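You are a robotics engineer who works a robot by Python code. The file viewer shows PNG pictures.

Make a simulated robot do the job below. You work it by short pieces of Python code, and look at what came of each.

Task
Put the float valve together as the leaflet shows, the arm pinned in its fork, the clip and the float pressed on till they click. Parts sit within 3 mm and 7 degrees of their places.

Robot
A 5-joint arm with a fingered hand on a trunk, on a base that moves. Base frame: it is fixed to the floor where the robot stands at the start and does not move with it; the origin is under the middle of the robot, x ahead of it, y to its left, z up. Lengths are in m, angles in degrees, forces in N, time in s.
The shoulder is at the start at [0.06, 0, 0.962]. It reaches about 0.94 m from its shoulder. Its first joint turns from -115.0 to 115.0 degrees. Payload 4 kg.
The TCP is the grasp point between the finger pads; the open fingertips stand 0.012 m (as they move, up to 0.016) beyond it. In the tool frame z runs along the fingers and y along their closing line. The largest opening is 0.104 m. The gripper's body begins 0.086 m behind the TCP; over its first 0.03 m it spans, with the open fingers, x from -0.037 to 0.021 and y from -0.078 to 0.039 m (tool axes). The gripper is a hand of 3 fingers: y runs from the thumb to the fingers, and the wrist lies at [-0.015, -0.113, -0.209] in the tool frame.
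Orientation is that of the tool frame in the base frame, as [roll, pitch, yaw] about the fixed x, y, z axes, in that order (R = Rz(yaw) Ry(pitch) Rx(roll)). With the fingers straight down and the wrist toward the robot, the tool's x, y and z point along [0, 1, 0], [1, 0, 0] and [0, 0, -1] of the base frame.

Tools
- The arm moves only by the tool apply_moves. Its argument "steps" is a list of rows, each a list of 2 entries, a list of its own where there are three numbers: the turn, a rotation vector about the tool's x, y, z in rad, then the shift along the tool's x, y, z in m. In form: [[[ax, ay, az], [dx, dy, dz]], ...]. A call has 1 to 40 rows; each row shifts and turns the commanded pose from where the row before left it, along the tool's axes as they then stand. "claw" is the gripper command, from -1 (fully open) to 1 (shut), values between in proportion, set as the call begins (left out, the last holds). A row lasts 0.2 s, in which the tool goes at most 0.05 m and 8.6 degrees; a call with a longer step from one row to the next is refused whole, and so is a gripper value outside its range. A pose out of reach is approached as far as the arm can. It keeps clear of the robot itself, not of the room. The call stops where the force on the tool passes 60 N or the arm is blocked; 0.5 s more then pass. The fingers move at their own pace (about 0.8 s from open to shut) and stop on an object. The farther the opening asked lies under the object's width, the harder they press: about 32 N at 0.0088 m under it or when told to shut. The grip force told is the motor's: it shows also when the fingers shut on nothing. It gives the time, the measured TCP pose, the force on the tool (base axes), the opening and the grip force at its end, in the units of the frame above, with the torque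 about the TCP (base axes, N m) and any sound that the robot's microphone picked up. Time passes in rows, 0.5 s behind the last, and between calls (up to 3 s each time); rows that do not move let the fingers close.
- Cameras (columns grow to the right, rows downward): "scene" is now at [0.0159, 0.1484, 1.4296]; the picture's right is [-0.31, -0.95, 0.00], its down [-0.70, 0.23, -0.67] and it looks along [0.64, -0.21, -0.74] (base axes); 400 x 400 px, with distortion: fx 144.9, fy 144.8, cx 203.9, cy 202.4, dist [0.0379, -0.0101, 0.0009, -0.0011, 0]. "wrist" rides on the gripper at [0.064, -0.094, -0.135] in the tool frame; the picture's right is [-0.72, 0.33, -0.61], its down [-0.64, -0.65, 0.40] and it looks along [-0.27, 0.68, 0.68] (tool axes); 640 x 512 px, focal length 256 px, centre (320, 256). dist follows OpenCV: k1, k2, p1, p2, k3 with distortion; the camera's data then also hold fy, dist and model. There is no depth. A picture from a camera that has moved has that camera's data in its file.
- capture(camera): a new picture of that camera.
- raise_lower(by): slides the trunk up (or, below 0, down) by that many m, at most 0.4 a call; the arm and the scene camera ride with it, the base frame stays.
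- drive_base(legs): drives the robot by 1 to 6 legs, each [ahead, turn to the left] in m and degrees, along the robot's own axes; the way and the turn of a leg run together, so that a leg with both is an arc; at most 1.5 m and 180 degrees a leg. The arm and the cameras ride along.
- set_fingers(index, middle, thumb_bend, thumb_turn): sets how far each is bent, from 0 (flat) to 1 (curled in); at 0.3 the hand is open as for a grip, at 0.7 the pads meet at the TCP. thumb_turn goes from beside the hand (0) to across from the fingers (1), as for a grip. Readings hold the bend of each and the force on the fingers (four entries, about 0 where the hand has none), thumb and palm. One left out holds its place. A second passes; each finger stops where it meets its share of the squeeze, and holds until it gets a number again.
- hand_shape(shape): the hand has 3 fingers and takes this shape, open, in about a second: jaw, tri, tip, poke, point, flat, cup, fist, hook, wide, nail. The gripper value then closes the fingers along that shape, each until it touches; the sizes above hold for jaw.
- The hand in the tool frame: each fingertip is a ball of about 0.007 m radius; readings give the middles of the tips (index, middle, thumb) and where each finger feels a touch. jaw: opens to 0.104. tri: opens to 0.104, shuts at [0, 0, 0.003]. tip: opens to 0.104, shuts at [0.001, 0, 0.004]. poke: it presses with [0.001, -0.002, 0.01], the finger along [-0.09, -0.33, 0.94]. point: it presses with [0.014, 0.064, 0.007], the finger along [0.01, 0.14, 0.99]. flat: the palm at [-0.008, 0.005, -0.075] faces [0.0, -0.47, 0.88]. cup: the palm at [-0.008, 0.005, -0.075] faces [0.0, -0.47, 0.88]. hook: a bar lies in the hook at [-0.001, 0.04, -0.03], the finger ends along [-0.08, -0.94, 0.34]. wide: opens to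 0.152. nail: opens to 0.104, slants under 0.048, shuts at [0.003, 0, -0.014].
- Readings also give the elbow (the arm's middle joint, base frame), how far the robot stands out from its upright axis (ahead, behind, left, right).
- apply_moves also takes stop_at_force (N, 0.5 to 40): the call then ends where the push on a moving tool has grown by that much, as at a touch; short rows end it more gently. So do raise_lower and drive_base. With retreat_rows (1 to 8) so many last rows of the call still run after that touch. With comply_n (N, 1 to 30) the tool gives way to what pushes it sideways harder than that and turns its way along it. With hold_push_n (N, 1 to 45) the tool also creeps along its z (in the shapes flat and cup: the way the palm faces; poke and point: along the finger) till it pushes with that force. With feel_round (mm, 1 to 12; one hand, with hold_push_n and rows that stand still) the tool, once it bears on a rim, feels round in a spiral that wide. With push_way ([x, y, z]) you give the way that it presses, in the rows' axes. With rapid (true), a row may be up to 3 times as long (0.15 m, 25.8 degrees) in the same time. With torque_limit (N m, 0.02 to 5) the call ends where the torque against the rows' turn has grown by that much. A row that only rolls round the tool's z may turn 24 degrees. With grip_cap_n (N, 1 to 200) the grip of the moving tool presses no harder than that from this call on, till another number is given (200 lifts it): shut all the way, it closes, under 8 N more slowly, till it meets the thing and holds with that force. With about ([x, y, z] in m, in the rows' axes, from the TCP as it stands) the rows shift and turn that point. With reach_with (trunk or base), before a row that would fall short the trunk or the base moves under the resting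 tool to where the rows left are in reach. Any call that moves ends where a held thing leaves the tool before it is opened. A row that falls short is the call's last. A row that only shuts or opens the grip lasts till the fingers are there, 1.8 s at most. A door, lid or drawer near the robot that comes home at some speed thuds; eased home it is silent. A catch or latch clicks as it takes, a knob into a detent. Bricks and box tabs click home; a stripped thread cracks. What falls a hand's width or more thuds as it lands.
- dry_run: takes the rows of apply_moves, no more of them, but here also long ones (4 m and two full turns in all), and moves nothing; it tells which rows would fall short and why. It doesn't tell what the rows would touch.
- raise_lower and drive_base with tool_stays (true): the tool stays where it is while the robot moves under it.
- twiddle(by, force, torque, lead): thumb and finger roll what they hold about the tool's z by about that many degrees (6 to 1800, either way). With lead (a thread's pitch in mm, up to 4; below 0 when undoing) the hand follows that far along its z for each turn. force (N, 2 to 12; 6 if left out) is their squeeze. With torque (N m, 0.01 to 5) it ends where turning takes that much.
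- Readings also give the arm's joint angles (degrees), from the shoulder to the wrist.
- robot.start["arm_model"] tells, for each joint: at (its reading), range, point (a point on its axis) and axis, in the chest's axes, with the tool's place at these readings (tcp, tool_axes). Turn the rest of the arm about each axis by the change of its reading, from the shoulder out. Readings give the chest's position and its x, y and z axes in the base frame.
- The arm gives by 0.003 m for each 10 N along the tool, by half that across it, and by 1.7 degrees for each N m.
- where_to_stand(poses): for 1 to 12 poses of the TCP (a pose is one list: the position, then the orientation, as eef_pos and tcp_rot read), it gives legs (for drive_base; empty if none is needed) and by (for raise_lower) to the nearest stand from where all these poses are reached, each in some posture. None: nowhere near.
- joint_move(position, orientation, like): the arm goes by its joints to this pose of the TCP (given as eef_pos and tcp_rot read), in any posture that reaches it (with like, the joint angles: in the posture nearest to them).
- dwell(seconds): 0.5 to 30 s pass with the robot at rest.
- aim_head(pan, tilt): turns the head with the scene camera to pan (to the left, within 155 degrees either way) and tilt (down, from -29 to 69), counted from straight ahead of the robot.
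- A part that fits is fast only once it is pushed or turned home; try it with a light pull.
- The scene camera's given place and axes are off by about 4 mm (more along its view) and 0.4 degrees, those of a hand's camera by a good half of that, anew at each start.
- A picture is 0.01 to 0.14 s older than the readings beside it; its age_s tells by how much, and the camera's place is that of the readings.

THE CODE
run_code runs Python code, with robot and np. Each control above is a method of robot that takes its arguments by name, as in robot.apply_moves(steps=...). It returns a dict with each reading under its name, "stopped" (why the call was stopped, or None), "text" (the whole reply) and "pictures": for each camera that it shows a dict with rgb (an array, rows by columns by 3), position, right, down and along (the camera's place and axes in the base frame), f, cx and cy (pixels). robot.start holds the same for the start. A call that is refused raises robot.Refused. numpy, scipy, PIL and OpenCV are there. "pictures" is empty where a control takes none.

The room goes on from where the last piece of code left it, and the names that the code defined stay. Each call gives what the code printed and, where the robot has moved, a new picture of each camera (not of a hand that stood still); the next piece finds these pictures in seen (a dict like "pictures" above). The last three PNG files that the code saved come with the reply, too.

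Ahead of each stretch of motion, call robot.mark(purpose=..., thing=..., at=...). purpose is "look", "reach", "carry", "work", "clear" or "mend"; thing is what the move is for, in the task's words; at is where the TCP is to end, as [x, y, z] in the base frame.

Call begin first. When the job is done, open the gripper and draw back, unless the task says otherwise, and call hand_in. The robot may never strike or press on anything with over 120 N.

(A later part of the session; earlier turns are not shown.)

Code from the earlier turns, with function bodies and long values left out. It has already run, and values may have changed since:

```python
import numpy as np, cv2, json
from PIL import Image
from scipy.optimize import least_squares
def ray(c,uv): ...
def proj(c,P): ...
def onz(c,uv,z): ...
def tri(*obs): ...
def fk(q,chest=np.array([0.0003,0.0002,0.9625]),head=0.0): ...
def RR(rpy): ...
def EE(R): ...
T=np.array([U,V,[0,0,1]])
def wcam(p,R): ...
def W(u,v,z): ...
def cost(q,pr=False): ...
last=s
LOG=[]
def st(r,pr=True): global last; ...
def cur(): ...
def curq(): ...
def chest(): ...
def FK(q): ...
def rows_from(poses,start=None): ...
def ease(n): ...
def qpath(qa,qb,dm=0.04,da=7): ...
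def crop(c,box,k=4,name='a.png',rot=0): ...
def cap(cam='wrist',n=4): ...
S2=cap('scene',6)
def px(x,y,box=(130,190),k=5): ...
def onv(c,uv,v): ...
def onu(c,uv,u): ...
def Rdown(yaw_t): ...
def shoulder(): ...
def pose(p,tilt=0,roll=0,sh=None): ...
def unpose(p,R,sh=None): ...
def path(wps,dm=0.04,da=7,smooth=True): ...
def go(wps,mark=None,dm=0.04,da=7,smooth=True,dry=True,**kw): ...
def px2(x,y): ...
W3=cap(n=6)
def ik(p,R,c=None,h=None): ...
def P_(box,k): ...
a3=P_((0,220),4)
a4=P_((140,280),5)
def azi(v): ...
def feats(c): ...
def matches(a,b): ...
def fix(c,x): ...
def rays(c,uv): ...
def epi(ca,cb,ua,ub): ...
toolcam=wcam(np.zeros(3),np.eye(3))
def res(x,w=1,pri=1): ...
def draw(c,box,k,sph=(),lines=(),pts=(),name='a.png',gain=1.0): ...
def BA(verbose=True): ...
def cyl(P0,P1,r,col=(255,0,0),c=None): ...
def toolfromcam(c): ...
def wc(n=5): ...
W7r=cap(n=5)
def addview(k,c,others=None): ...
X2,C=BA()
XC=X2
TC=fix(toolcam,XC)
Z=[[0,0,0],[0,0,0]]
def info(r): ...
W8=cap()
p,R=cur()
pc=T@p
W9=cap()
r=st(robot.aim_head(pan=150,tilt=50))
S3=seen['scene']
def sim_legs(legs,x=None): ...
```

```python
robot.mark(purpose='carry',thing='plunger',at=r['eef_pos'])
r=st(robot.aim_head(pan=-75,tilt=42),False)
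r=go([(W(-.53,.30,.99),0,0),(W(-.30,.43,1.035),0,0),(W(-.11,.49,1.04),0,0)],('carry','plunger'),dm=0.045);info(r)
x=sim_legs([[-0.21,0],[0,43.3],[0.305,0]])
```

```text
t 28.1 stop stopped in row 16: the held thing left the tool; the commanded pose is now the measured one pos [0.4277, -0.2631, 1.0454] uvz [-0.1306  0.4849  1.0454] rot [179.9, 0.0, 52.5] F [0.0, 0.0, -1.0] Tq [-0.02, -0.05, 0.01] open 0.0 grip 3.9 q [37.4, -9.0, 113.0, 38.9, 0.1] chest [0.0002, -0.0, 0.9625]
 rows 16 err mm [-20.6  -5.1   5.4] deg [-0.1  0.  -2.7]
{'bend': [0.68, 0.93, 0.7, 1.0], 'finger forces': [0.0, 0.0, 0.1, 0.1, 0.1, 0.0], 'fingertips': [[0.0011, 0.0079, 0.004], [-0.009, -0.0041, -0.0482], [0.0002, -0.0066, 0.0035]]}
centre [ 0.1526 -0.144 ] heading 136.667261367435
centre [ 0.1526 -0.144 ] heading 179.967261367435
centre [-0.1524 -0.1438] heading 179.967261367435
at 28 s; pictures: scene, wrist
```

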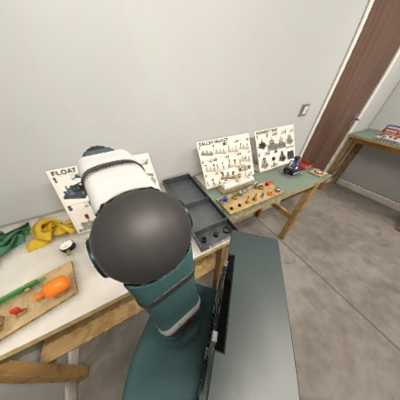

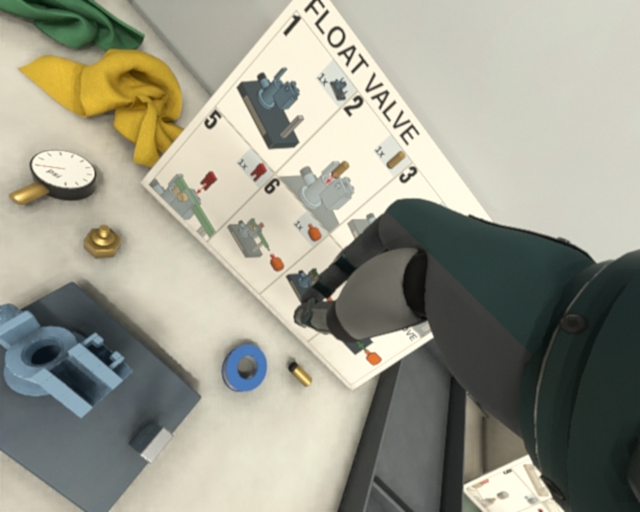

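```python
print(last['text'])
W10r=cap(n=6);W10=fix(W10r,XC)
crop(W10,(210,325,330,405),10,'a.png')
print('tape now',T@onz(W10,(246,367),0.858),'before',T@onz(C['W4b'],(352.8,434.5),0.858))
print('plunger',[T@onz(W10,uv,0.8565) for uv in [(290,363),(309,384)]])
im=Image.fromarray(np.hstack([np.array(Image.fromarray(c['rgb'][270:350,265:345]).resize((560,560),Image.BICUBIC)) for c in (W7r,W8,W9)]));im.save('b.png')
```

```text
time: 28.1
eef_pos: [0.4277, -0.2631, 1.0454]
tcp_rot: [179.9, 0.0, 52.5]
ft_force: [0.0, 0.0, -1.0]
ft_torque: [-0.02, -0.05, 0.01]
opening: 0.0
grip_force: 3.9
shape: tip
bend: [0.68, 0.93, 0.7, 1.0]
finger forces: [0.0, 0.0, 0.1, 0.1, 0.1, 0.0]
fingertips: [[0.0011, 0.0079, 0.004], [-0.009, -0.0041, -0.0482], [0.0002, -0.0066, 0.0035]]
joint angles: [37.4, -9.0, 0.0, 113.0, 0.0, 38.9, 0.1]
elbow: [0.0513, 0.0117, 1.3015]
joints allow a turn about the tool's z of: [0.0, 0.0]
trunk travel left (down, up): [-0.475, 0.515]
robot x, y, heading: [0.0017, 0.001, -0.0]
stands out: [0.47, 0.286, 0.326, 0.326]
chest position: [0.0002, -0.0, 0.9625]
chest axes: [[1.0, 0.0, 0.0002], [0.0, 1.0, 0.0], [-0.0002, 0.0, 1.0]]
head pan, tilt: [-74.9, 42.1]
heard: thud
stopped in row 16: the held thing left the tool; the commanded pose is now the measured one
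tape now [-0.092  0.491  0.858] before [-0.0898  0.4926  0.858 ]
plunger [array([-0.0451,  0.5345,  0.8565]), array([-0.0043,  0.5324,  0.8565])]
at 31 s; pictures: a.png, b.png
```

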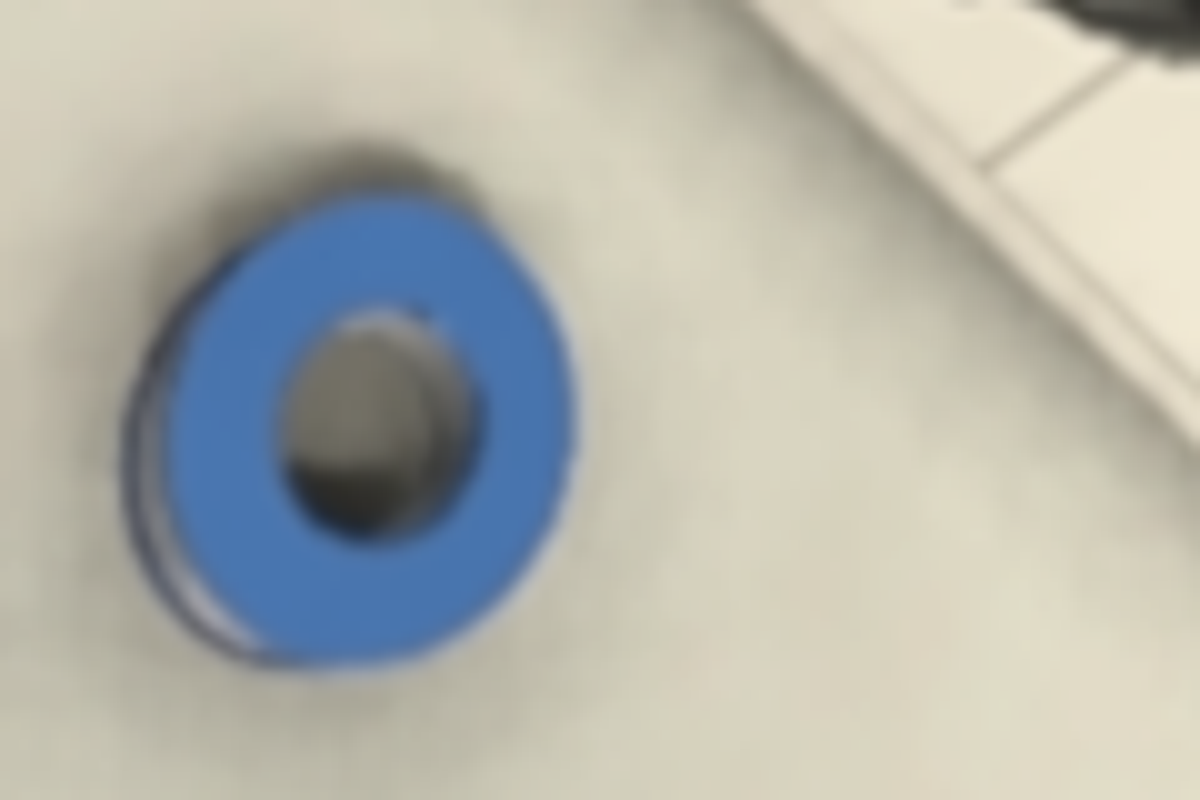

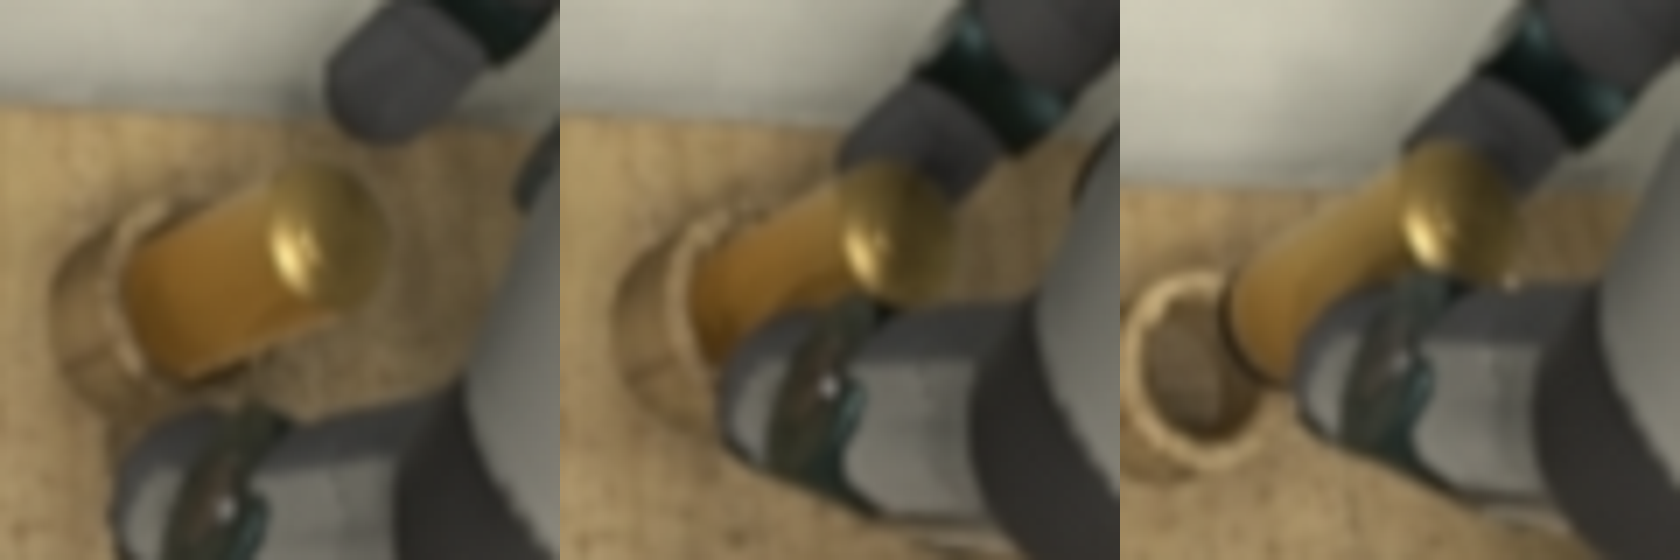

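```python
crop(W10,(0,0,640,512),2,'a.png')
S4=cap('scene',5)
crop(S4,(0,130,300,400),4,'b.png')
```

```text
at 31 s; pictures: a.png, b.png
```

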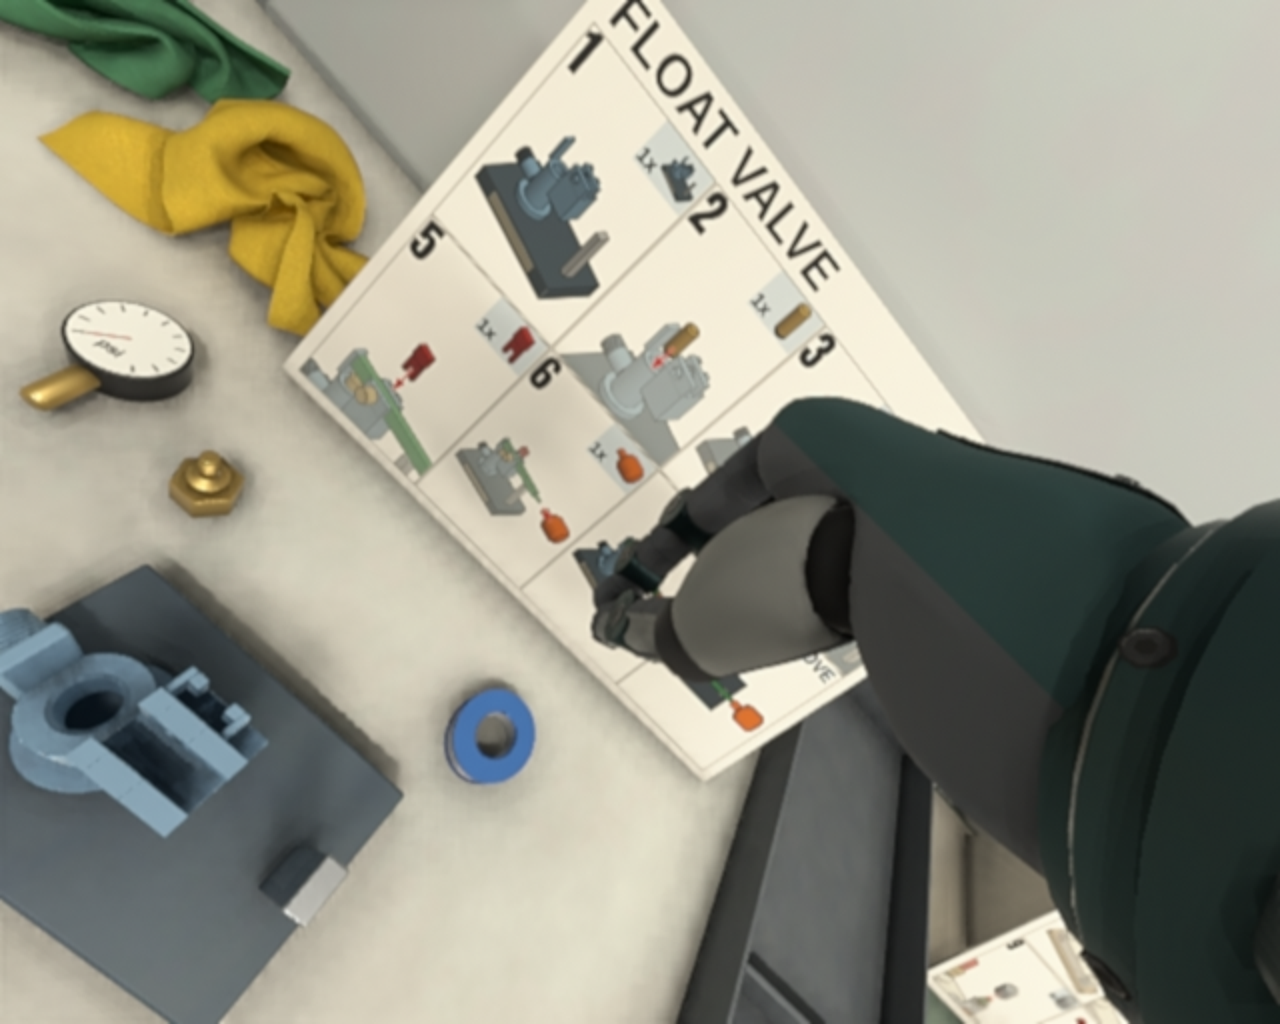

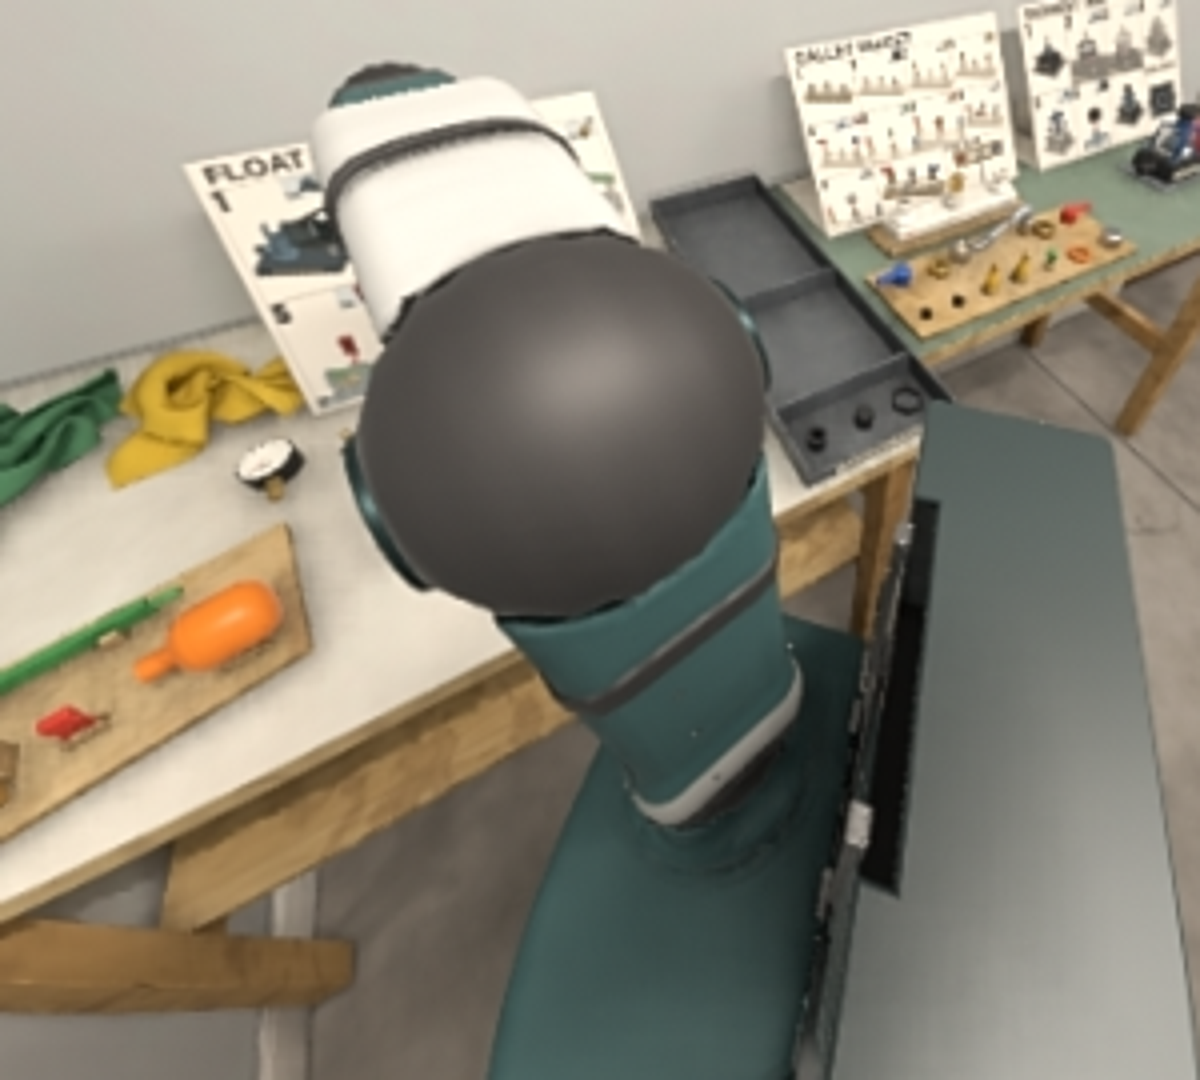

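```python
G=np.array([W(u,v,0.85) for u in np.linspace(-.2,.13,12) for v in np.linspace(.19,.57,14)])
HM2=np.array([(293,312),(315,275),(385,210),(400,198),(440,200),(540,235),(600,258),(640,250),(640,512),(555,512),(520,435),(460,385),(428,325),(345,342),(298,325)],np.float32)
def vis(c,G,HMx=HM2):
    uv=proj(c,G);z=(G-c['position'])@c['along']
    return np.array([zz>0 and 3<x[0]<637 and 3<x[1]<509 and cv2.pointPolygonTest(HMx,(float(x[0]),float(x[1])),False)<0 for x,zz in zip(uv,z)])
v0=vis(W10,G);print(v0.reshape(12,14).T[::-1].astype(int))
q=curq();best=[]
for d1 in (0,10,20,30):
  for d5 in (0,15,30,45):
    for d7 in (-20,0,20,40):
        qq=q+[d1,0,-d5/3,d5,d7];p,R,_=FK(qq);v=vis(wcam(p,R),G)
        best.append(((v|v0).mean(),v.mean(),d1,d5,d7,(T@p).round(3)))
for b in sorted(best,key=lambda b:-b[0]-.3*b[1]+0.001*(b[2]+b[3]+abs(b[4])))[:10]: print(b)
```

```text
[[1 1 1 1 1 1 1 1 1 1 1 1]
 [1 1 1 1 1 1 1 1 1 1 1 1]
 [1 1 1 1 1 1 1 1 1 1 1 1]
 [1 1 1 1 1 1 1 1 1 1 1 1]
 [1 1 1 1 1 1 1 1 1 1 1 0]
 [1 1 1 1 1 1 1 1 1 0 0 0]
 [1 1 1 1 1 1 1 0 0 0 0 0]
 [1 1 1 1 1 0 0 0 0 0 0 0]
 [1 1 1 0 0 0 0 0 0 0 0 0]
 [0 0 0 0 0 0 0 0 0 0 0 0]
 [0 0 0 0 0 0 0 0 0 0 0 0]
 [0 0 0 0 0 0 0 0 0 0 0 0]
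 [0 0 0 0 0 0 0 0 0 0 0 0]
 [0 0 0 0 0 0 0 0 0 0 0 0]]
(np.float64(0.9940476190476191), np.float64(0.9940476190476191), 30, 45, 0, array([0.06 , 0.357, 1.109]))
(np.float64(0.9880952380952381), np.float64(0.9880952380952381), 30, 45, 20, array([0.052, 0.368, 1.11 ]))
(np.float64(1.0), np.float64(0.8273809523809523), 0, 45, -20, array([-0.099,  0.366,  1.109]))
(np.float64(0.9821428571428571), np.float64(0.9821428571428571), 30, 45, -20, array([0.071, 0.35 , 1.109]))
(np.float64(0.9642857142857143), np.float64(0.8571428571428571), 10, 30, 0, array([-0.054,  0.417,  1.081]))
(np.float64(0.9821428571428571), np.float64(0.8511904761904762), 10, 30, 20, array([-0.065,  0.424,  1.083]))
(np.float64(0.9761904761904762), np.float64(0.9226190476190477), 20, 45, -20, array([0.015, 0.365, 1.109]))
(np.float64(0.9523809523809523), np.float64(0.9345238095238095), 20, 45, 0, array([0.003, 0.37 , 1.109]))
(np.float64(0.9821428571428571), np.float64(0.7678571428571429), 0, 45, 0, array([-0.112,  0.367,  1.109]))
(np.float64(0.9523809523809523), np.float64(0.8809523809523809), 0, 30, -20, array([-0.106,  0.409,  1.08 ]))
at 31 s; pictures: none, as the robot has not moved
```

```python
ps=qpath(curq(),curq()+[15,0,-13,40,-5])
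robot.mark(purpose='mend',thing='plunger',at=ps[-1][0].tolist())
r=st(robot.apply_moves(steps=rows_from(ps),claw=0.2));print(r['text'][-200:])
```

```text
t 32.8 stop None pos [0.2788, -0.2643, 1.0948] uvz [-0.0214  0.3836  1.0948] rot [-152.6, 0.9, 42.2] F [0.1, -0.8, -0.5] Tq [-0.05, -0.02, -0.01] open 0.0409 grip 0.0 q [52.4, -9.0, 100.2, 79.1, -4.6] chest [0.0003, 0.0001, 0.9625]
017, 0.001, -0.0]
stands out: [0.345, 0.286, 0.326, 0.336]
chest position: [0.0003, 0.0001, 0.9625]
chest axes: [[1.0, 0.0, 0.0], [0.0, 1.0, -0.0002], [0.0, 0.0002, 1.0]]
head pan, tilt: [-74.9, 42.1]
at 33 s; pictures: scene, wrist
```

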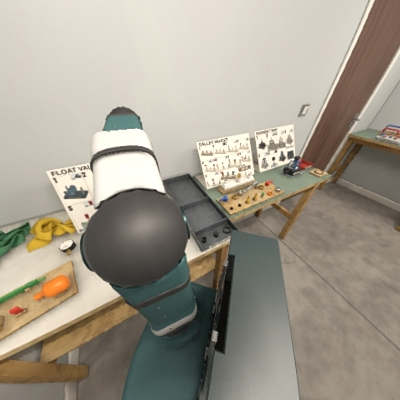

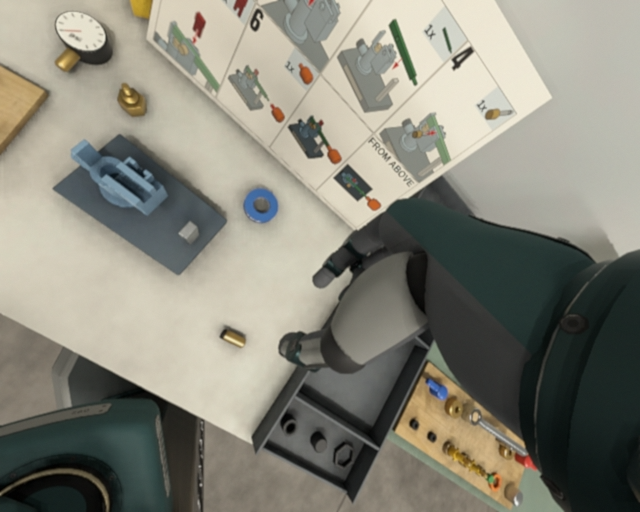

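```python
Wa=fix(seen['wrist'],XC)
W11r=cap(n=5);W11=fix(W11r,XC)
Image.fromarray(np.hstack([np.array(Image.fromarray(c['rgb'][300:400,180:280]).resize((700,700),Image.BICUBIC)) for c in (Wa,W11)])).save('a.png')
print([T@onz(Wa,uv,0.856) for uv in [(221,331),(245,343)]])
crop(W11,(0,0,640,512),2,'b.png')
```

```text
[array([-0.0186,  0.3061,  0.856 ]), array([0.0211, 0.3103, 0.856 ])]
at 33 s; pictures: a.png, b.png
```

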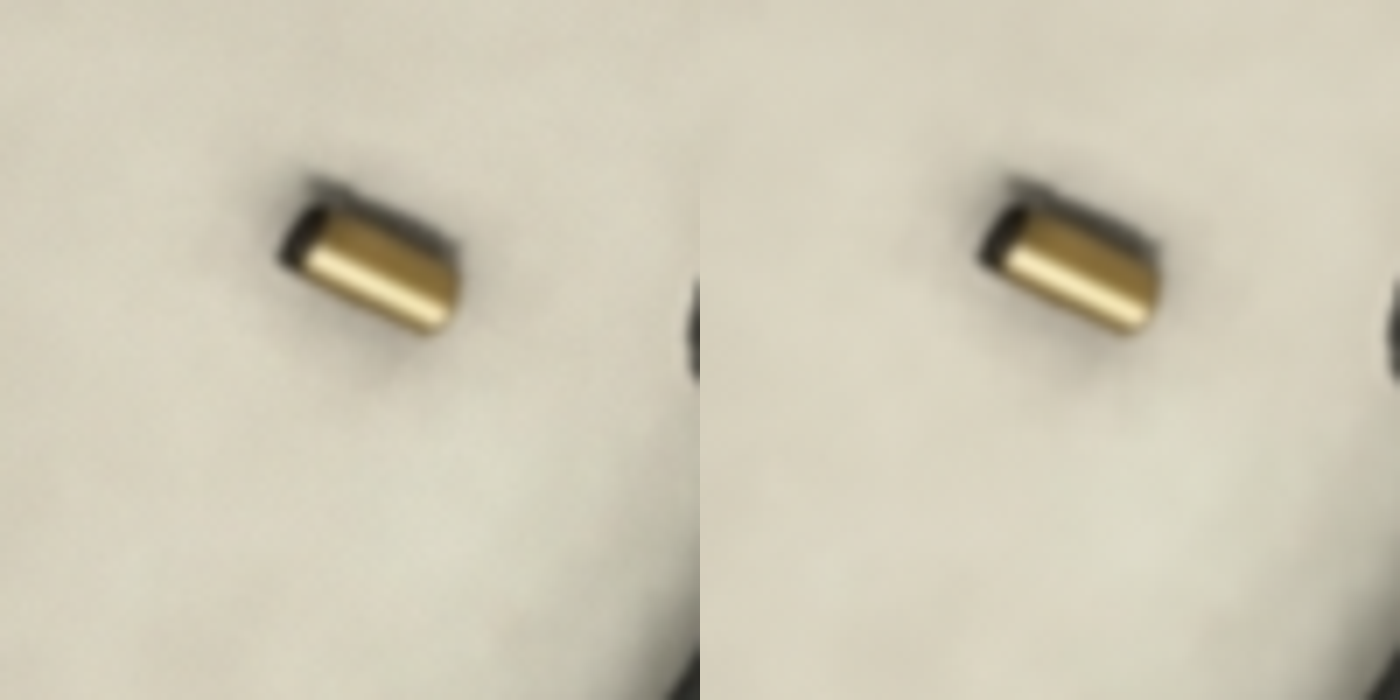

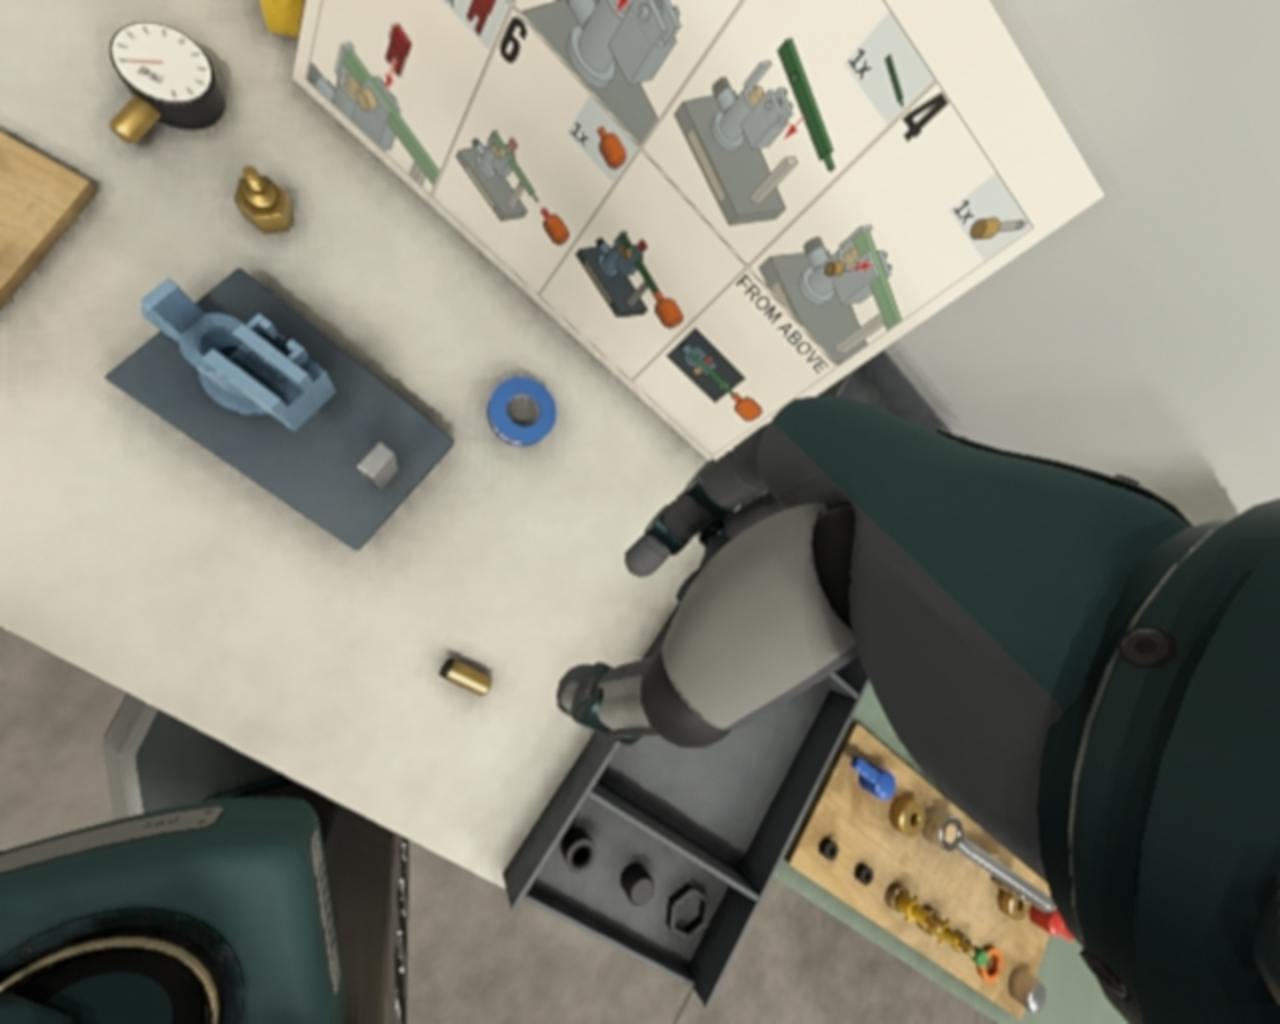

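```python
for l in LOG[-8:]: print(l['time'],l['opening'],l['grip_force'],l['bend'],l['finger forces'],l['fingertips'],l.get('touch'))
addview('W10',W10r);addview('W11',W11r)
```

```text
14.0 0.0362 0.0 [0.56, 0.93, 0.56, 1.0] [0.0, 0.0, 0.0, 0.0, 0.0, 0.0] [[-0.0001, 0.024, 0.0042], [-0.0087, -0.0039, -0.0466], [0.0002, -0.0256, 0.0032]] None
15.3 0.0362 0.0 [0.56, 0.93, 0.56, 1.0] [0.1, 0.0, 0.0, 0.0, 0.0, 0.0] [[-0.0001, 0.024, 0.0042], [-0.0087, -0.0039, -0.0466], [0.0002, -0.0256, 0.0032]] None
16.6 0.0092 7.9 [0.65, 0.93, 0.66, 1.0] [1.0, 0.1, 0.1, 0.0, 1.0, 0.1] [[0.0006, 0.012, 0.0039], [-0.0087, -0.0039, -0.0466], [-0.0004, -0.0148, 0.0041]] [[0.001, 0.0066, 0.004], None, [0.0018, -0.0078, 0.0038]]
17.9 0.0099 6.5 [0.65, 1.0, 0.67, 1.0] [5.5, 0.1, 0.1, 0.0, 5.7, 0.1] [[0.0006, 0.012, 0.0039], [-0.0083, -0.0026, -0.0579], [-0.0001, -0.012, 0.0028]] [[0.0015, 0.008, 0.0043], None, [0.0011, -0.0074, 0.0029]]
20.8 0.0099 6.6 [0.65, 1.0, 0.67, 1.0] [5.5, 0.0, 0.1, 0.0, 5.7, 0.0] [[0.0006, 0.012, 0.0039], [-0.0088, -0.0016, -0.0581], [-0.0001, -0.012, 0.0028]] [[0.0027, 0.0075, 0.004], None, [0.001, -0.0082, 0.0033]]
24.4 0.0099 6.6 [0.65, 1.0, 0.67, 1.0] [5.5, 0.1, 0.1, 0.0, 5.7, 0.1] [[0.0006, 0.012, 0.0039], [-0.0088, -0.0016, -0.0581], [-0.0001, -0.012, 0.0028]] [[0.0015, 0.0085, 0.0044], None, [0.0007, -0.0065, 0.0026]]
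28.1 0.0 3.9 [0.68, 0.93, 0.7, 1.0] [0.0, 0.0, 0.1, 0.1, 0.1, 0.0] [[0.0011, 0.0079, 0.004], [-0.009, -0.0041, -0.0482], [0.0002, -0.0066, 0.0035]] None
32.8 0.0409 0.0 [0.54, 0.93, 0.55, 1.0] [0.1, 0.1, 0.1, 0.0, 0.0, 0.0] [[0.0002, 0.0276, 0.0039], [-0.009, -0.0041, -0.0482], [0.0007, -0.0291, 0.0031]] None
{('W1', 'W10'): 87, ('W2', 'W10'): 308, ('W3', 'W10'): 475, ('W4b', 'W10'): 109, ('W5', 'W10'): 23}
{('W1', 'W11'): 20, ('W2', 'W11'): 216, ('W3', 'W11'): 51, ('W4b', 'W11'): 44, ('W5', 'W11'): 3, ('W10', 'W11'): 67}
at 33 s; pictures: none, as the robot has not moved
```

```python
import os
print(sorted(os.listdir('.')))
```

```text
['.link', '.mark', '.new', '.shown', 'a.png', 'b.png', 'c.png', 'now.json', 'pics', 'printed.txt']
at 33 s; pictures: none, as the robot has not moved
```

```python
fs=sorted(os.listdir('pics'));print(len(fs),fs)
```

```text
236 ['000_scene.json', '000_scene.png', '000_wrist.json', '000_wrist.png', '001_scene.json', '001_scene.png', '001_wrist.json', '001_wrist.png', '004_scene.json', '004_scene.png', '004_wrist.json', '004_wrist.png', '007_scene.json', '007_scene.png', '007_wrist.json', '007_wrist.png', '008_wrist.json', '008_wrist.png', '009_wrist.json', '009_wrist.png', '010_wrist.json', '010_wrist.png', '011_wrist.json', '011_wrist.png', '012_wrist.json', '012_wrist.png', '013_wrist.json', '013_wrist.png', '014_scene.json', '014_scene.png', '015_scene.json', '015_scene.png', '016_scene.json', '016_scene.png', '017_scene.json', '017_scene.png', '018_scene.json', '018_scene.png', '019_scene.json', '019_scene.png', '022_scene.json', '022_scene.png', '022_wrist.json', '022_wrist.png', '025_wrist.json', '025_wrist.png', '026_wrist.json', '026_wrist.png', '027_wrist.json', '027_wrist.png', '028_wrist.json', '028_wrist.png', '029_wrist.json',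 '029_wrist.png', '030_wrist.json', '030_wrist.png', '031_scene.json', '031_scene.png', '031_wrist.json', '031_wrist.png', '033_wrist.json', '033_wrist.png', '034_wrist.json', '034_wrist.png', '035_wrist.json', '035_wrist.png', '036_wrist.json', '036_wrist.png', '037_wrist.json', '037_wrist.png', '038_wrist.json', '038_wrist.png', '039_scene.json', '039_scene.png', '039_wrist.json', '039_wrist.png', '042_wrist.json', '042_wrist.png', '043_wrist.json', '043_wrist.png', '044_wrist.json', '044_wrist.png', '045_wrist.json', '045_wrist.png', '046_wrist.json', '046_wrist.png', '047_wrist.json', '047_wrist.png', '048_scene.json', '048_scene.png', '048_wrist.json', '048_wrist.png', '049_wrist.json', '049_wrist.png', '051_wrist.json', '051_wrist.png', '052_scene.json', '052_scene.png', '052_wrist.json', '052_wrist.png', '053_wrist.json', '053_wrist.png', '054_wrist.json', '054_wrist.png', '055_wrist.json', '055_wrist.png', '056_wrist.json', '056_wrist.png', '060_wrist.json', '060_wrist.png', '061_wrist.json', '061_wrist.png', '062_wrist.json', '062_wrist.png', '063_wrist.json', '063_wrist.png', '064_wrist.json', '064_wrist.png', '065_wrist.json', '065_wrist.png', '066_scene.json', '066_scene.png', '066_wrist.json', '066_wrist.png', '069_wrist.json', '069_wrist.png', '070_wrist.json', '070_wrist.png', '071_wrist.json', '071_wrist.png', '072_wrist.json', '072_wrist.png', '073_wrist.json', '073_wrist.png', '074_wrist.json', '074_wrist.png', '075_scene.json', '075_scene.png', '075_wrist.json', '075_wrist.png', '077_scene.json', '077_scene.png', '077_wrist.json', '077_wrist.png', '080_wrist.json', '080_wrist.png', '081_wrist.json', '081_wrist.png', '082_wrist.json', '082_wrist.png', '083_wrist.json', '083_wrist.png', '084_wrist.json', '084_wrist.png', '085_scene.json', '085_scene.png',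 '085_wrist.json', '085_wrist.png', '086_wrist.json', '086_wrist.png', '087_wrist.json', '087_wrist.png', '088_wrist.json', '088_wrist.png', '089_wrist.json', '089_wrist.png', '090_wrist.json', '090_wrist.png', '092_scene.json', '092_scene.png', '092_wrist.json', '092_wrist.png', '094_wrist.json', '094_wrist.png', '095_wrist.json', '095_wrist.png', '096_wrist.json', '096_wrist.png', '097_wrist.json', '097_wrist.png', '098_scene.json', '098_scene.png', '098_wrist.json', '098_wrist.png', '101_wrist.json', '101_wrist.png', '102_wrist.json', '102_wrist.png', '103_wrist.json', '103_wrist.png', '104_wrist.json', '104_wrist.png', '106_scene.json', '106_scene.png', '106_wrist.json', '106_wrist.png', '110_scene.json', '110_scene.png', '110_wrist.json', '110_wrist.png', '111_wrist.json', '111_wrist.png', '112_wrist.json', '112_wrist.png', '113_wrist.json', '113_wrist.png', '114_wrist.json', '114_wrist.png', '115_wrist.json', '115_wrist.png', '116_wrist.json', '116_wrist.png', '117_scene.json', '117_scene.png', '118_scene.json', '118_scene.png', '119_scene.json', '119_scene.png', '120_scene.json', '120_scene.png', '121_scene.json', '121_scene.png', '123_scene.json', '123_scene.png', '123_wrist.json', '123_wrist.png', '124_wrist.json', '124_wrist.png', '125_wrist.json', '125_wrist.png', '126_wrist.json', '126_wrist.png', '127_wrist.json', '127_wrist.png', '128_wrist.json', '128_wrist.png']
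at 33 s; pictures: none, as the robot has not moved
```

```python
ims=[W9['rgb'],np.array(Image.open('pics/106_wrist.png').convert('RGB'))]
d=np.clip(128+4*(ims[1].astype(int)-ims[0]),0,255).astype(np.uint8)
Image.fromarray(np.hstack([np.array(Image.fromarray(c[275:345,270:340]).resize((630,630),Image.BICUBIC)) for c in ims+[d]])).save('a.png')
```

```text
at 33 s; pictures: a.png
```

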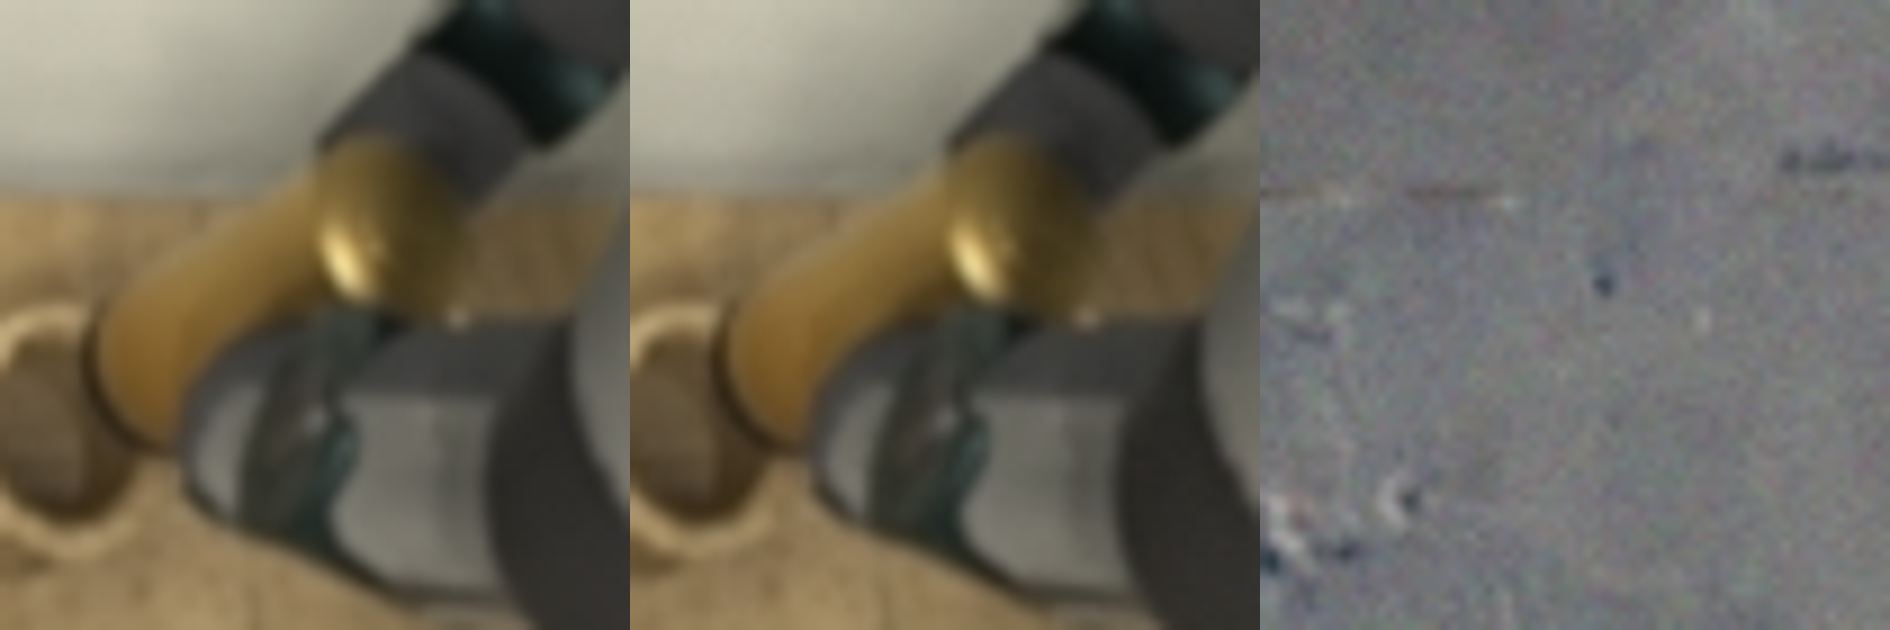

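```python
crop(W10,(0,290,150,430),8,'a.png')
crop(W3,(70,275,210,415),8,'b.png')
import time;t0=time.time()
XC2,C=BA();print(time.time()-t0)
```

```text
[ 0.0406 -1.4528 -0.8216 -0.1368 -0.138  -0.0996  0.122 ] [0.3455 0.3467 1.0346 0.0829 0.0747 0.0557 0.166 ]
[[ 0.09 -0.07 -0.15 -0.01  0.05 -0.05]
 [-0.04 -0.39 -0.55 -0.06 -0.05  0.01]
 [-0.59 -0.05  0.55  0.01  0.02 -0.02]
 [-0.06  0.17 -0.58 -0.07 -0.07  0.01]
 [ 0.07  0.04 -0.21 -0.01  0.01 -0.  ]
 [-0.33 -0.32 -0.19 -0.02  0.01 -0.02]
 [ 1.02  0.04  1.   -0.01  0.02  0.04]
 [-0.19 -0.29  0.18  0.05 -0.03  0.  ]
 [ 0.14  0.65 -0.09 -0.02 -0.01 -0.01]
 [ 0.15  0.17  0.12  0.04 -0.02 -0.01]
 [ 0.2  -0.17  0.11  0.14  0.05  0.03]]
[array([-0.4,  0.3]), array([0.1, 0.1]), array([-0.1, -0. ]), array([ 0.8, -1.5]), array([ 1.4, -0.4])]
12.056970357894897
at 33 s; pictures: a.png, b.png
```

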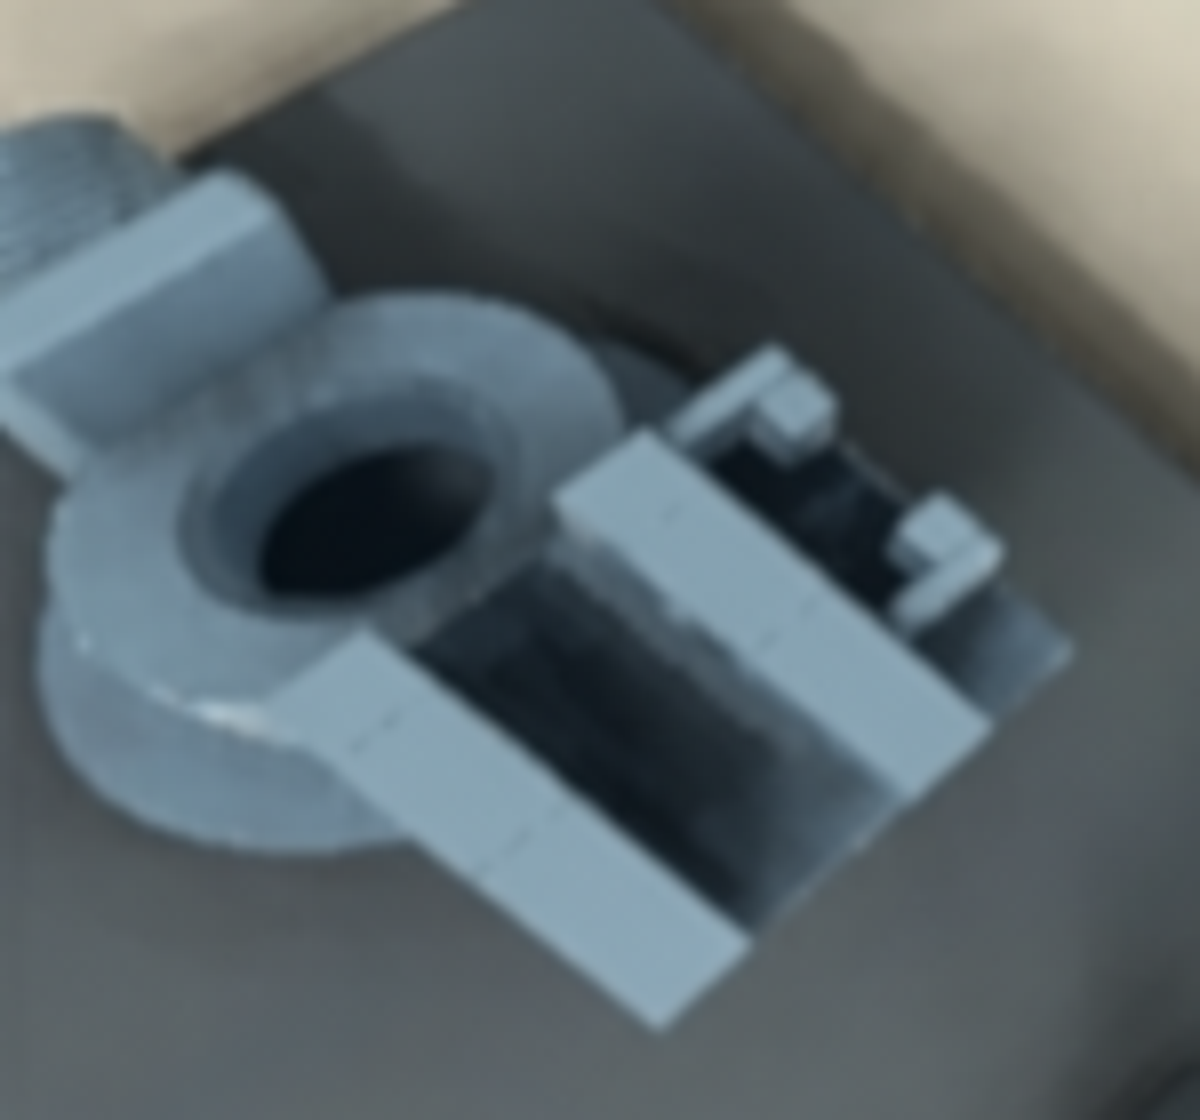

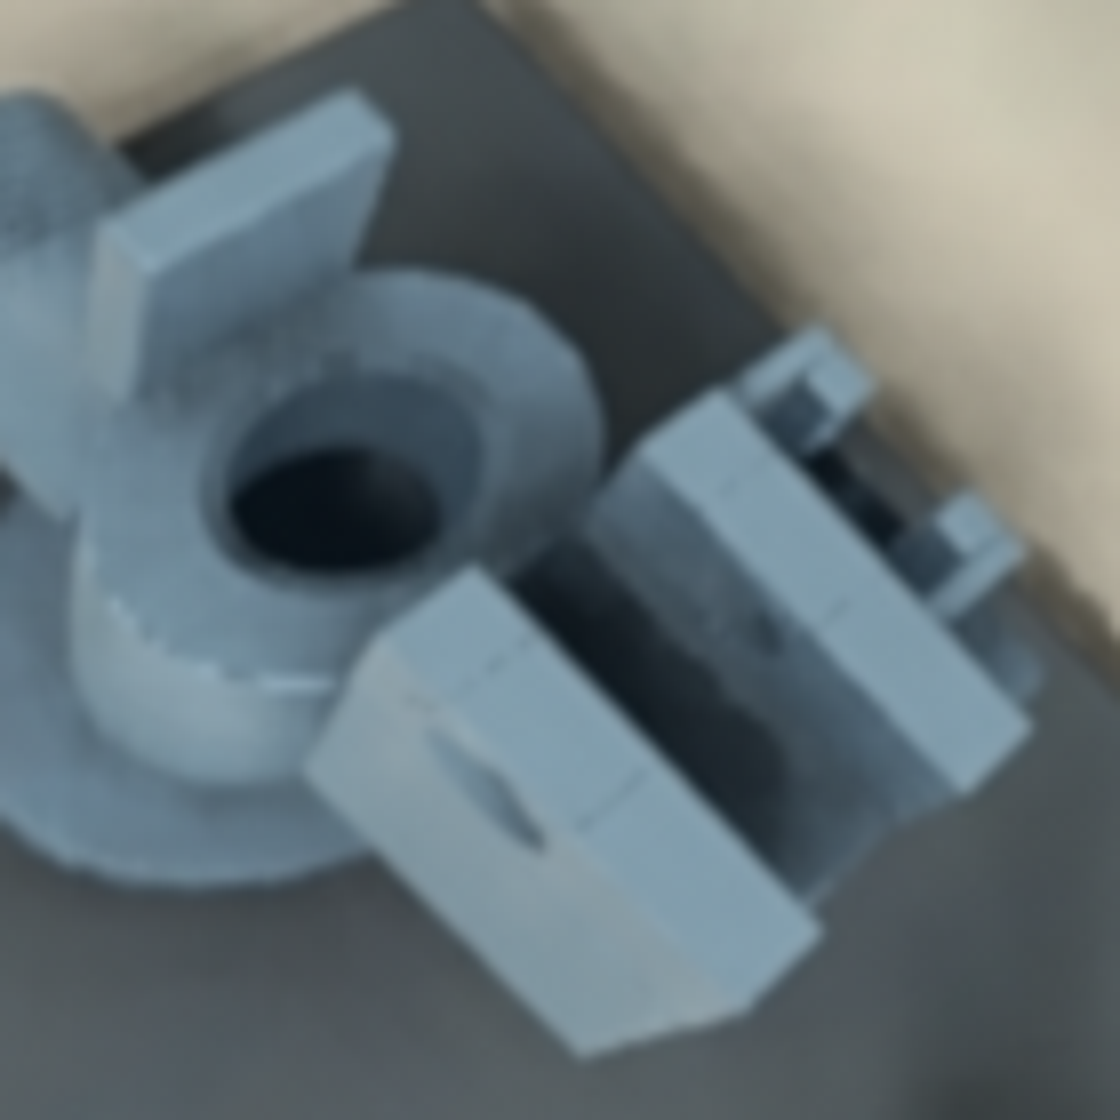

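```python
XC=XC2;TC=fix(toolcam,XC)
a10=P_((0,290),8);b3=P_((70,275),8)
par0=dict(u=-0.201,v=0.388,yaw=0,zt=0.9635,fl=-0.011,fr=0.022,g=0.006,o=0.012,sl=-0.044,sr=-0.040,sw=0.008,zs=0.964,zr=0.932,bu=-0.026,br=0.0095,pl=0.065,pr=0.074,pw=0.0085,zp=0.945,zpl=0.868,gl=-0.0105,gr=0.0105,gb=0.021,zg=0.96,zh=0.956)
def VPt(P,a,b,z): 
    y=np.radians(P['yaw']);return W(P['u']+a*np.cos(y)-b*np.sin(y),P['v']+a*np.sin(y)+b*np.cos(y),z)
def vpoints(P):
    f=lambda a,b,z:VPt(P,a,b,z);d={}
    for n,a in (('L',P['fl']),('R',P['fr'])):
        for m,b in (('FF',-P['o']),('FI',-P['g']),('BI',P['g']),('BB',P['o'])): d['c'+n+m]=f(a,b,P['zt'])
    for n,a in (('L',P['sl']),('R',P['sr'])):
        for m,b in (('F',-P['sw']),('B',P['sw'])): d['s'+n+m]=f(a,b,P['zs']);d['sb'+n+m]=f(a,b,P['zr'])
    for n,a in (('L',P['pl']),('R',P['pr'])):
        for m,b in (('F',-P['pw']),('B',P['pw'])): d['p'+n+m]=f(a,b,P['zp']);d['pb'+n+m]=f(a,b,P['zpl'])
    d['gL']=f(P['gl'],P['gb'],P['zg']);d['gR']=f(P['gr'],P['gb'],P['zg']);d['hole']=f(0,-P['o'],P['zh']);d['bore']=f(P['bu'],0,P['zr'])
    return d
VO=[('W10',a10,dict(cLFF=(268,708),cLFI=(362,627),cLBI=(552,496),cLBB=(647,426),cRFF=(660,1033),cRFI=(752,942),cRBI=(907,805),cRBB=(992,726),sLB=(228,165),sRB=(280,207),sRF=(12,378),sbRB=(333,303),sbRF=(85,452),gL=(775,341),gR=(1003,551),bore=(354,494))),
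('W3',b3,dict(cLFF=(384,637),cLFI=(474,565),cLBI=(636,447),cLBB=(722,386),cRFF=(742,1010),cRFI=(823,933),cRBI=(968,795),cRBB=(1035,725),sLB=(352,87),sRB=(397,132),sRF=(148,275),sLF=(102,226),sbRB=(355,272),sbRF=(132,400),gL=(820,323),gR=(1028,547),hole=(487,790),bore=(356,473))),
('W3',a3,dict(pLF=(838,918),pRF=(880,957),pRB=(957,847),pLB=(920,808),pbLF=(708,897))),
('W4',a4,dict(sLF=(633,357),sRF=(645,378),sLB=(708,300),sRB=(720,322),cRFF=(842,833),cRFI=(866,800),cRBI=(920,727),cRBB=(941,697),pLF=(928,1098),pRF=(958,1158),pRB=(1026,1047),pLB=(993,988),pbLF=(655,1025),hole=(728,681),sbRF=(541,420)))]
keys=list(par0)
def vres(x):
    P=dict(zip(keys,x));d=vpoints(P)
    return np.concatenate([proj(C[k],d[n])[0]-f(*uv) for k,f,o in VO for n,uv in o.items()]+[[(P['br']-0.0095)*1e3]])
r_=least_squares(vres,[par0[k] for k in keys],loss='soft_l1',x_scale=[1 if k=='yaw' else 0.001 for k in keys]);VM=dict(zip(keys,r_.x));print({k:round(float(v),4) for k,v in VM.items()},np.abs(r_.fun).max(),r_.fun.std())
def vlines(P,col=(255,0,0)):
    d=vpoints(P);L=[]
    for seq in [['cLFF','cLFI','cRFI','cRFF','cLFF'],['cLBB','cLBI','cRBI','cRBB','cLBB'],['sLF','sLB','sRB','sRF','sLF'],['sRF','sbRF','sbRB','sRB'],['pLF','pLB','pRB','pRF','pLF'],['pLF','pbLF'],['gL','gR']]: L.append(([d[k] for k in seq],col))
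    t=np.linspace(0,2*np.pi,30)
    for rr in (P['br'],0.008): L.append(([VPt(P,P['bu']+rr*np.cos(a),rr*np.sin(a),P['zr']-(P['br']-rr)) for a in t],col))
    L.append(([VPt(P,0.005*np.cos(a),-P['o'],P['zh']+0.005*np.sin(a)) for a in t],col))
    return L
Image.fromarray(np.hstack([draw(C[k],b,6,lines=vlines(VM),name=None,gain=1.3) for k,b in [('W3',(70,275,210,415)),('W4',(225,325,365,465))]])).save('a.png')
draw(C['W11'],(60,125,220,260),7,lines=vlines(VM),name='b.png',gain=1.3);
print('table z',T@tri((C['W3'],(187.5,183.5)),(C['W10'],(141,183)),(C['W2'],(35,162)))[0])
```

```text
{'u': -0.201, 'v': 0.3868, 'yaw': -0.0876, 'zt': 0.9644, 'fl': -0.0123, 'fr': 0.0218, 'g': 0.0058, 'o': 0.0119, 'sl': -0.0441, 'sr': -0.0399, 'sw': 0.0077, 'zs': 0.9655, 'zr': 0.9338, 'bu': -0.0262, 'br': 0.0095, 'pl': 0.0643, 'pr': 0.0733, 'pw': 0.0084, 'zp': 0.9464, 'zpl': 0.8728, 'gl': -0.0124, 'gr': 0.0116, 'gb': 0.0211, 'zg': 0.9613, 'zh': 0.9569} 2.823639304574101 0.5323800182129337
table z [-0.351   0.5668  0.8526]
at 33 s; pictures: a.png, b.png
```

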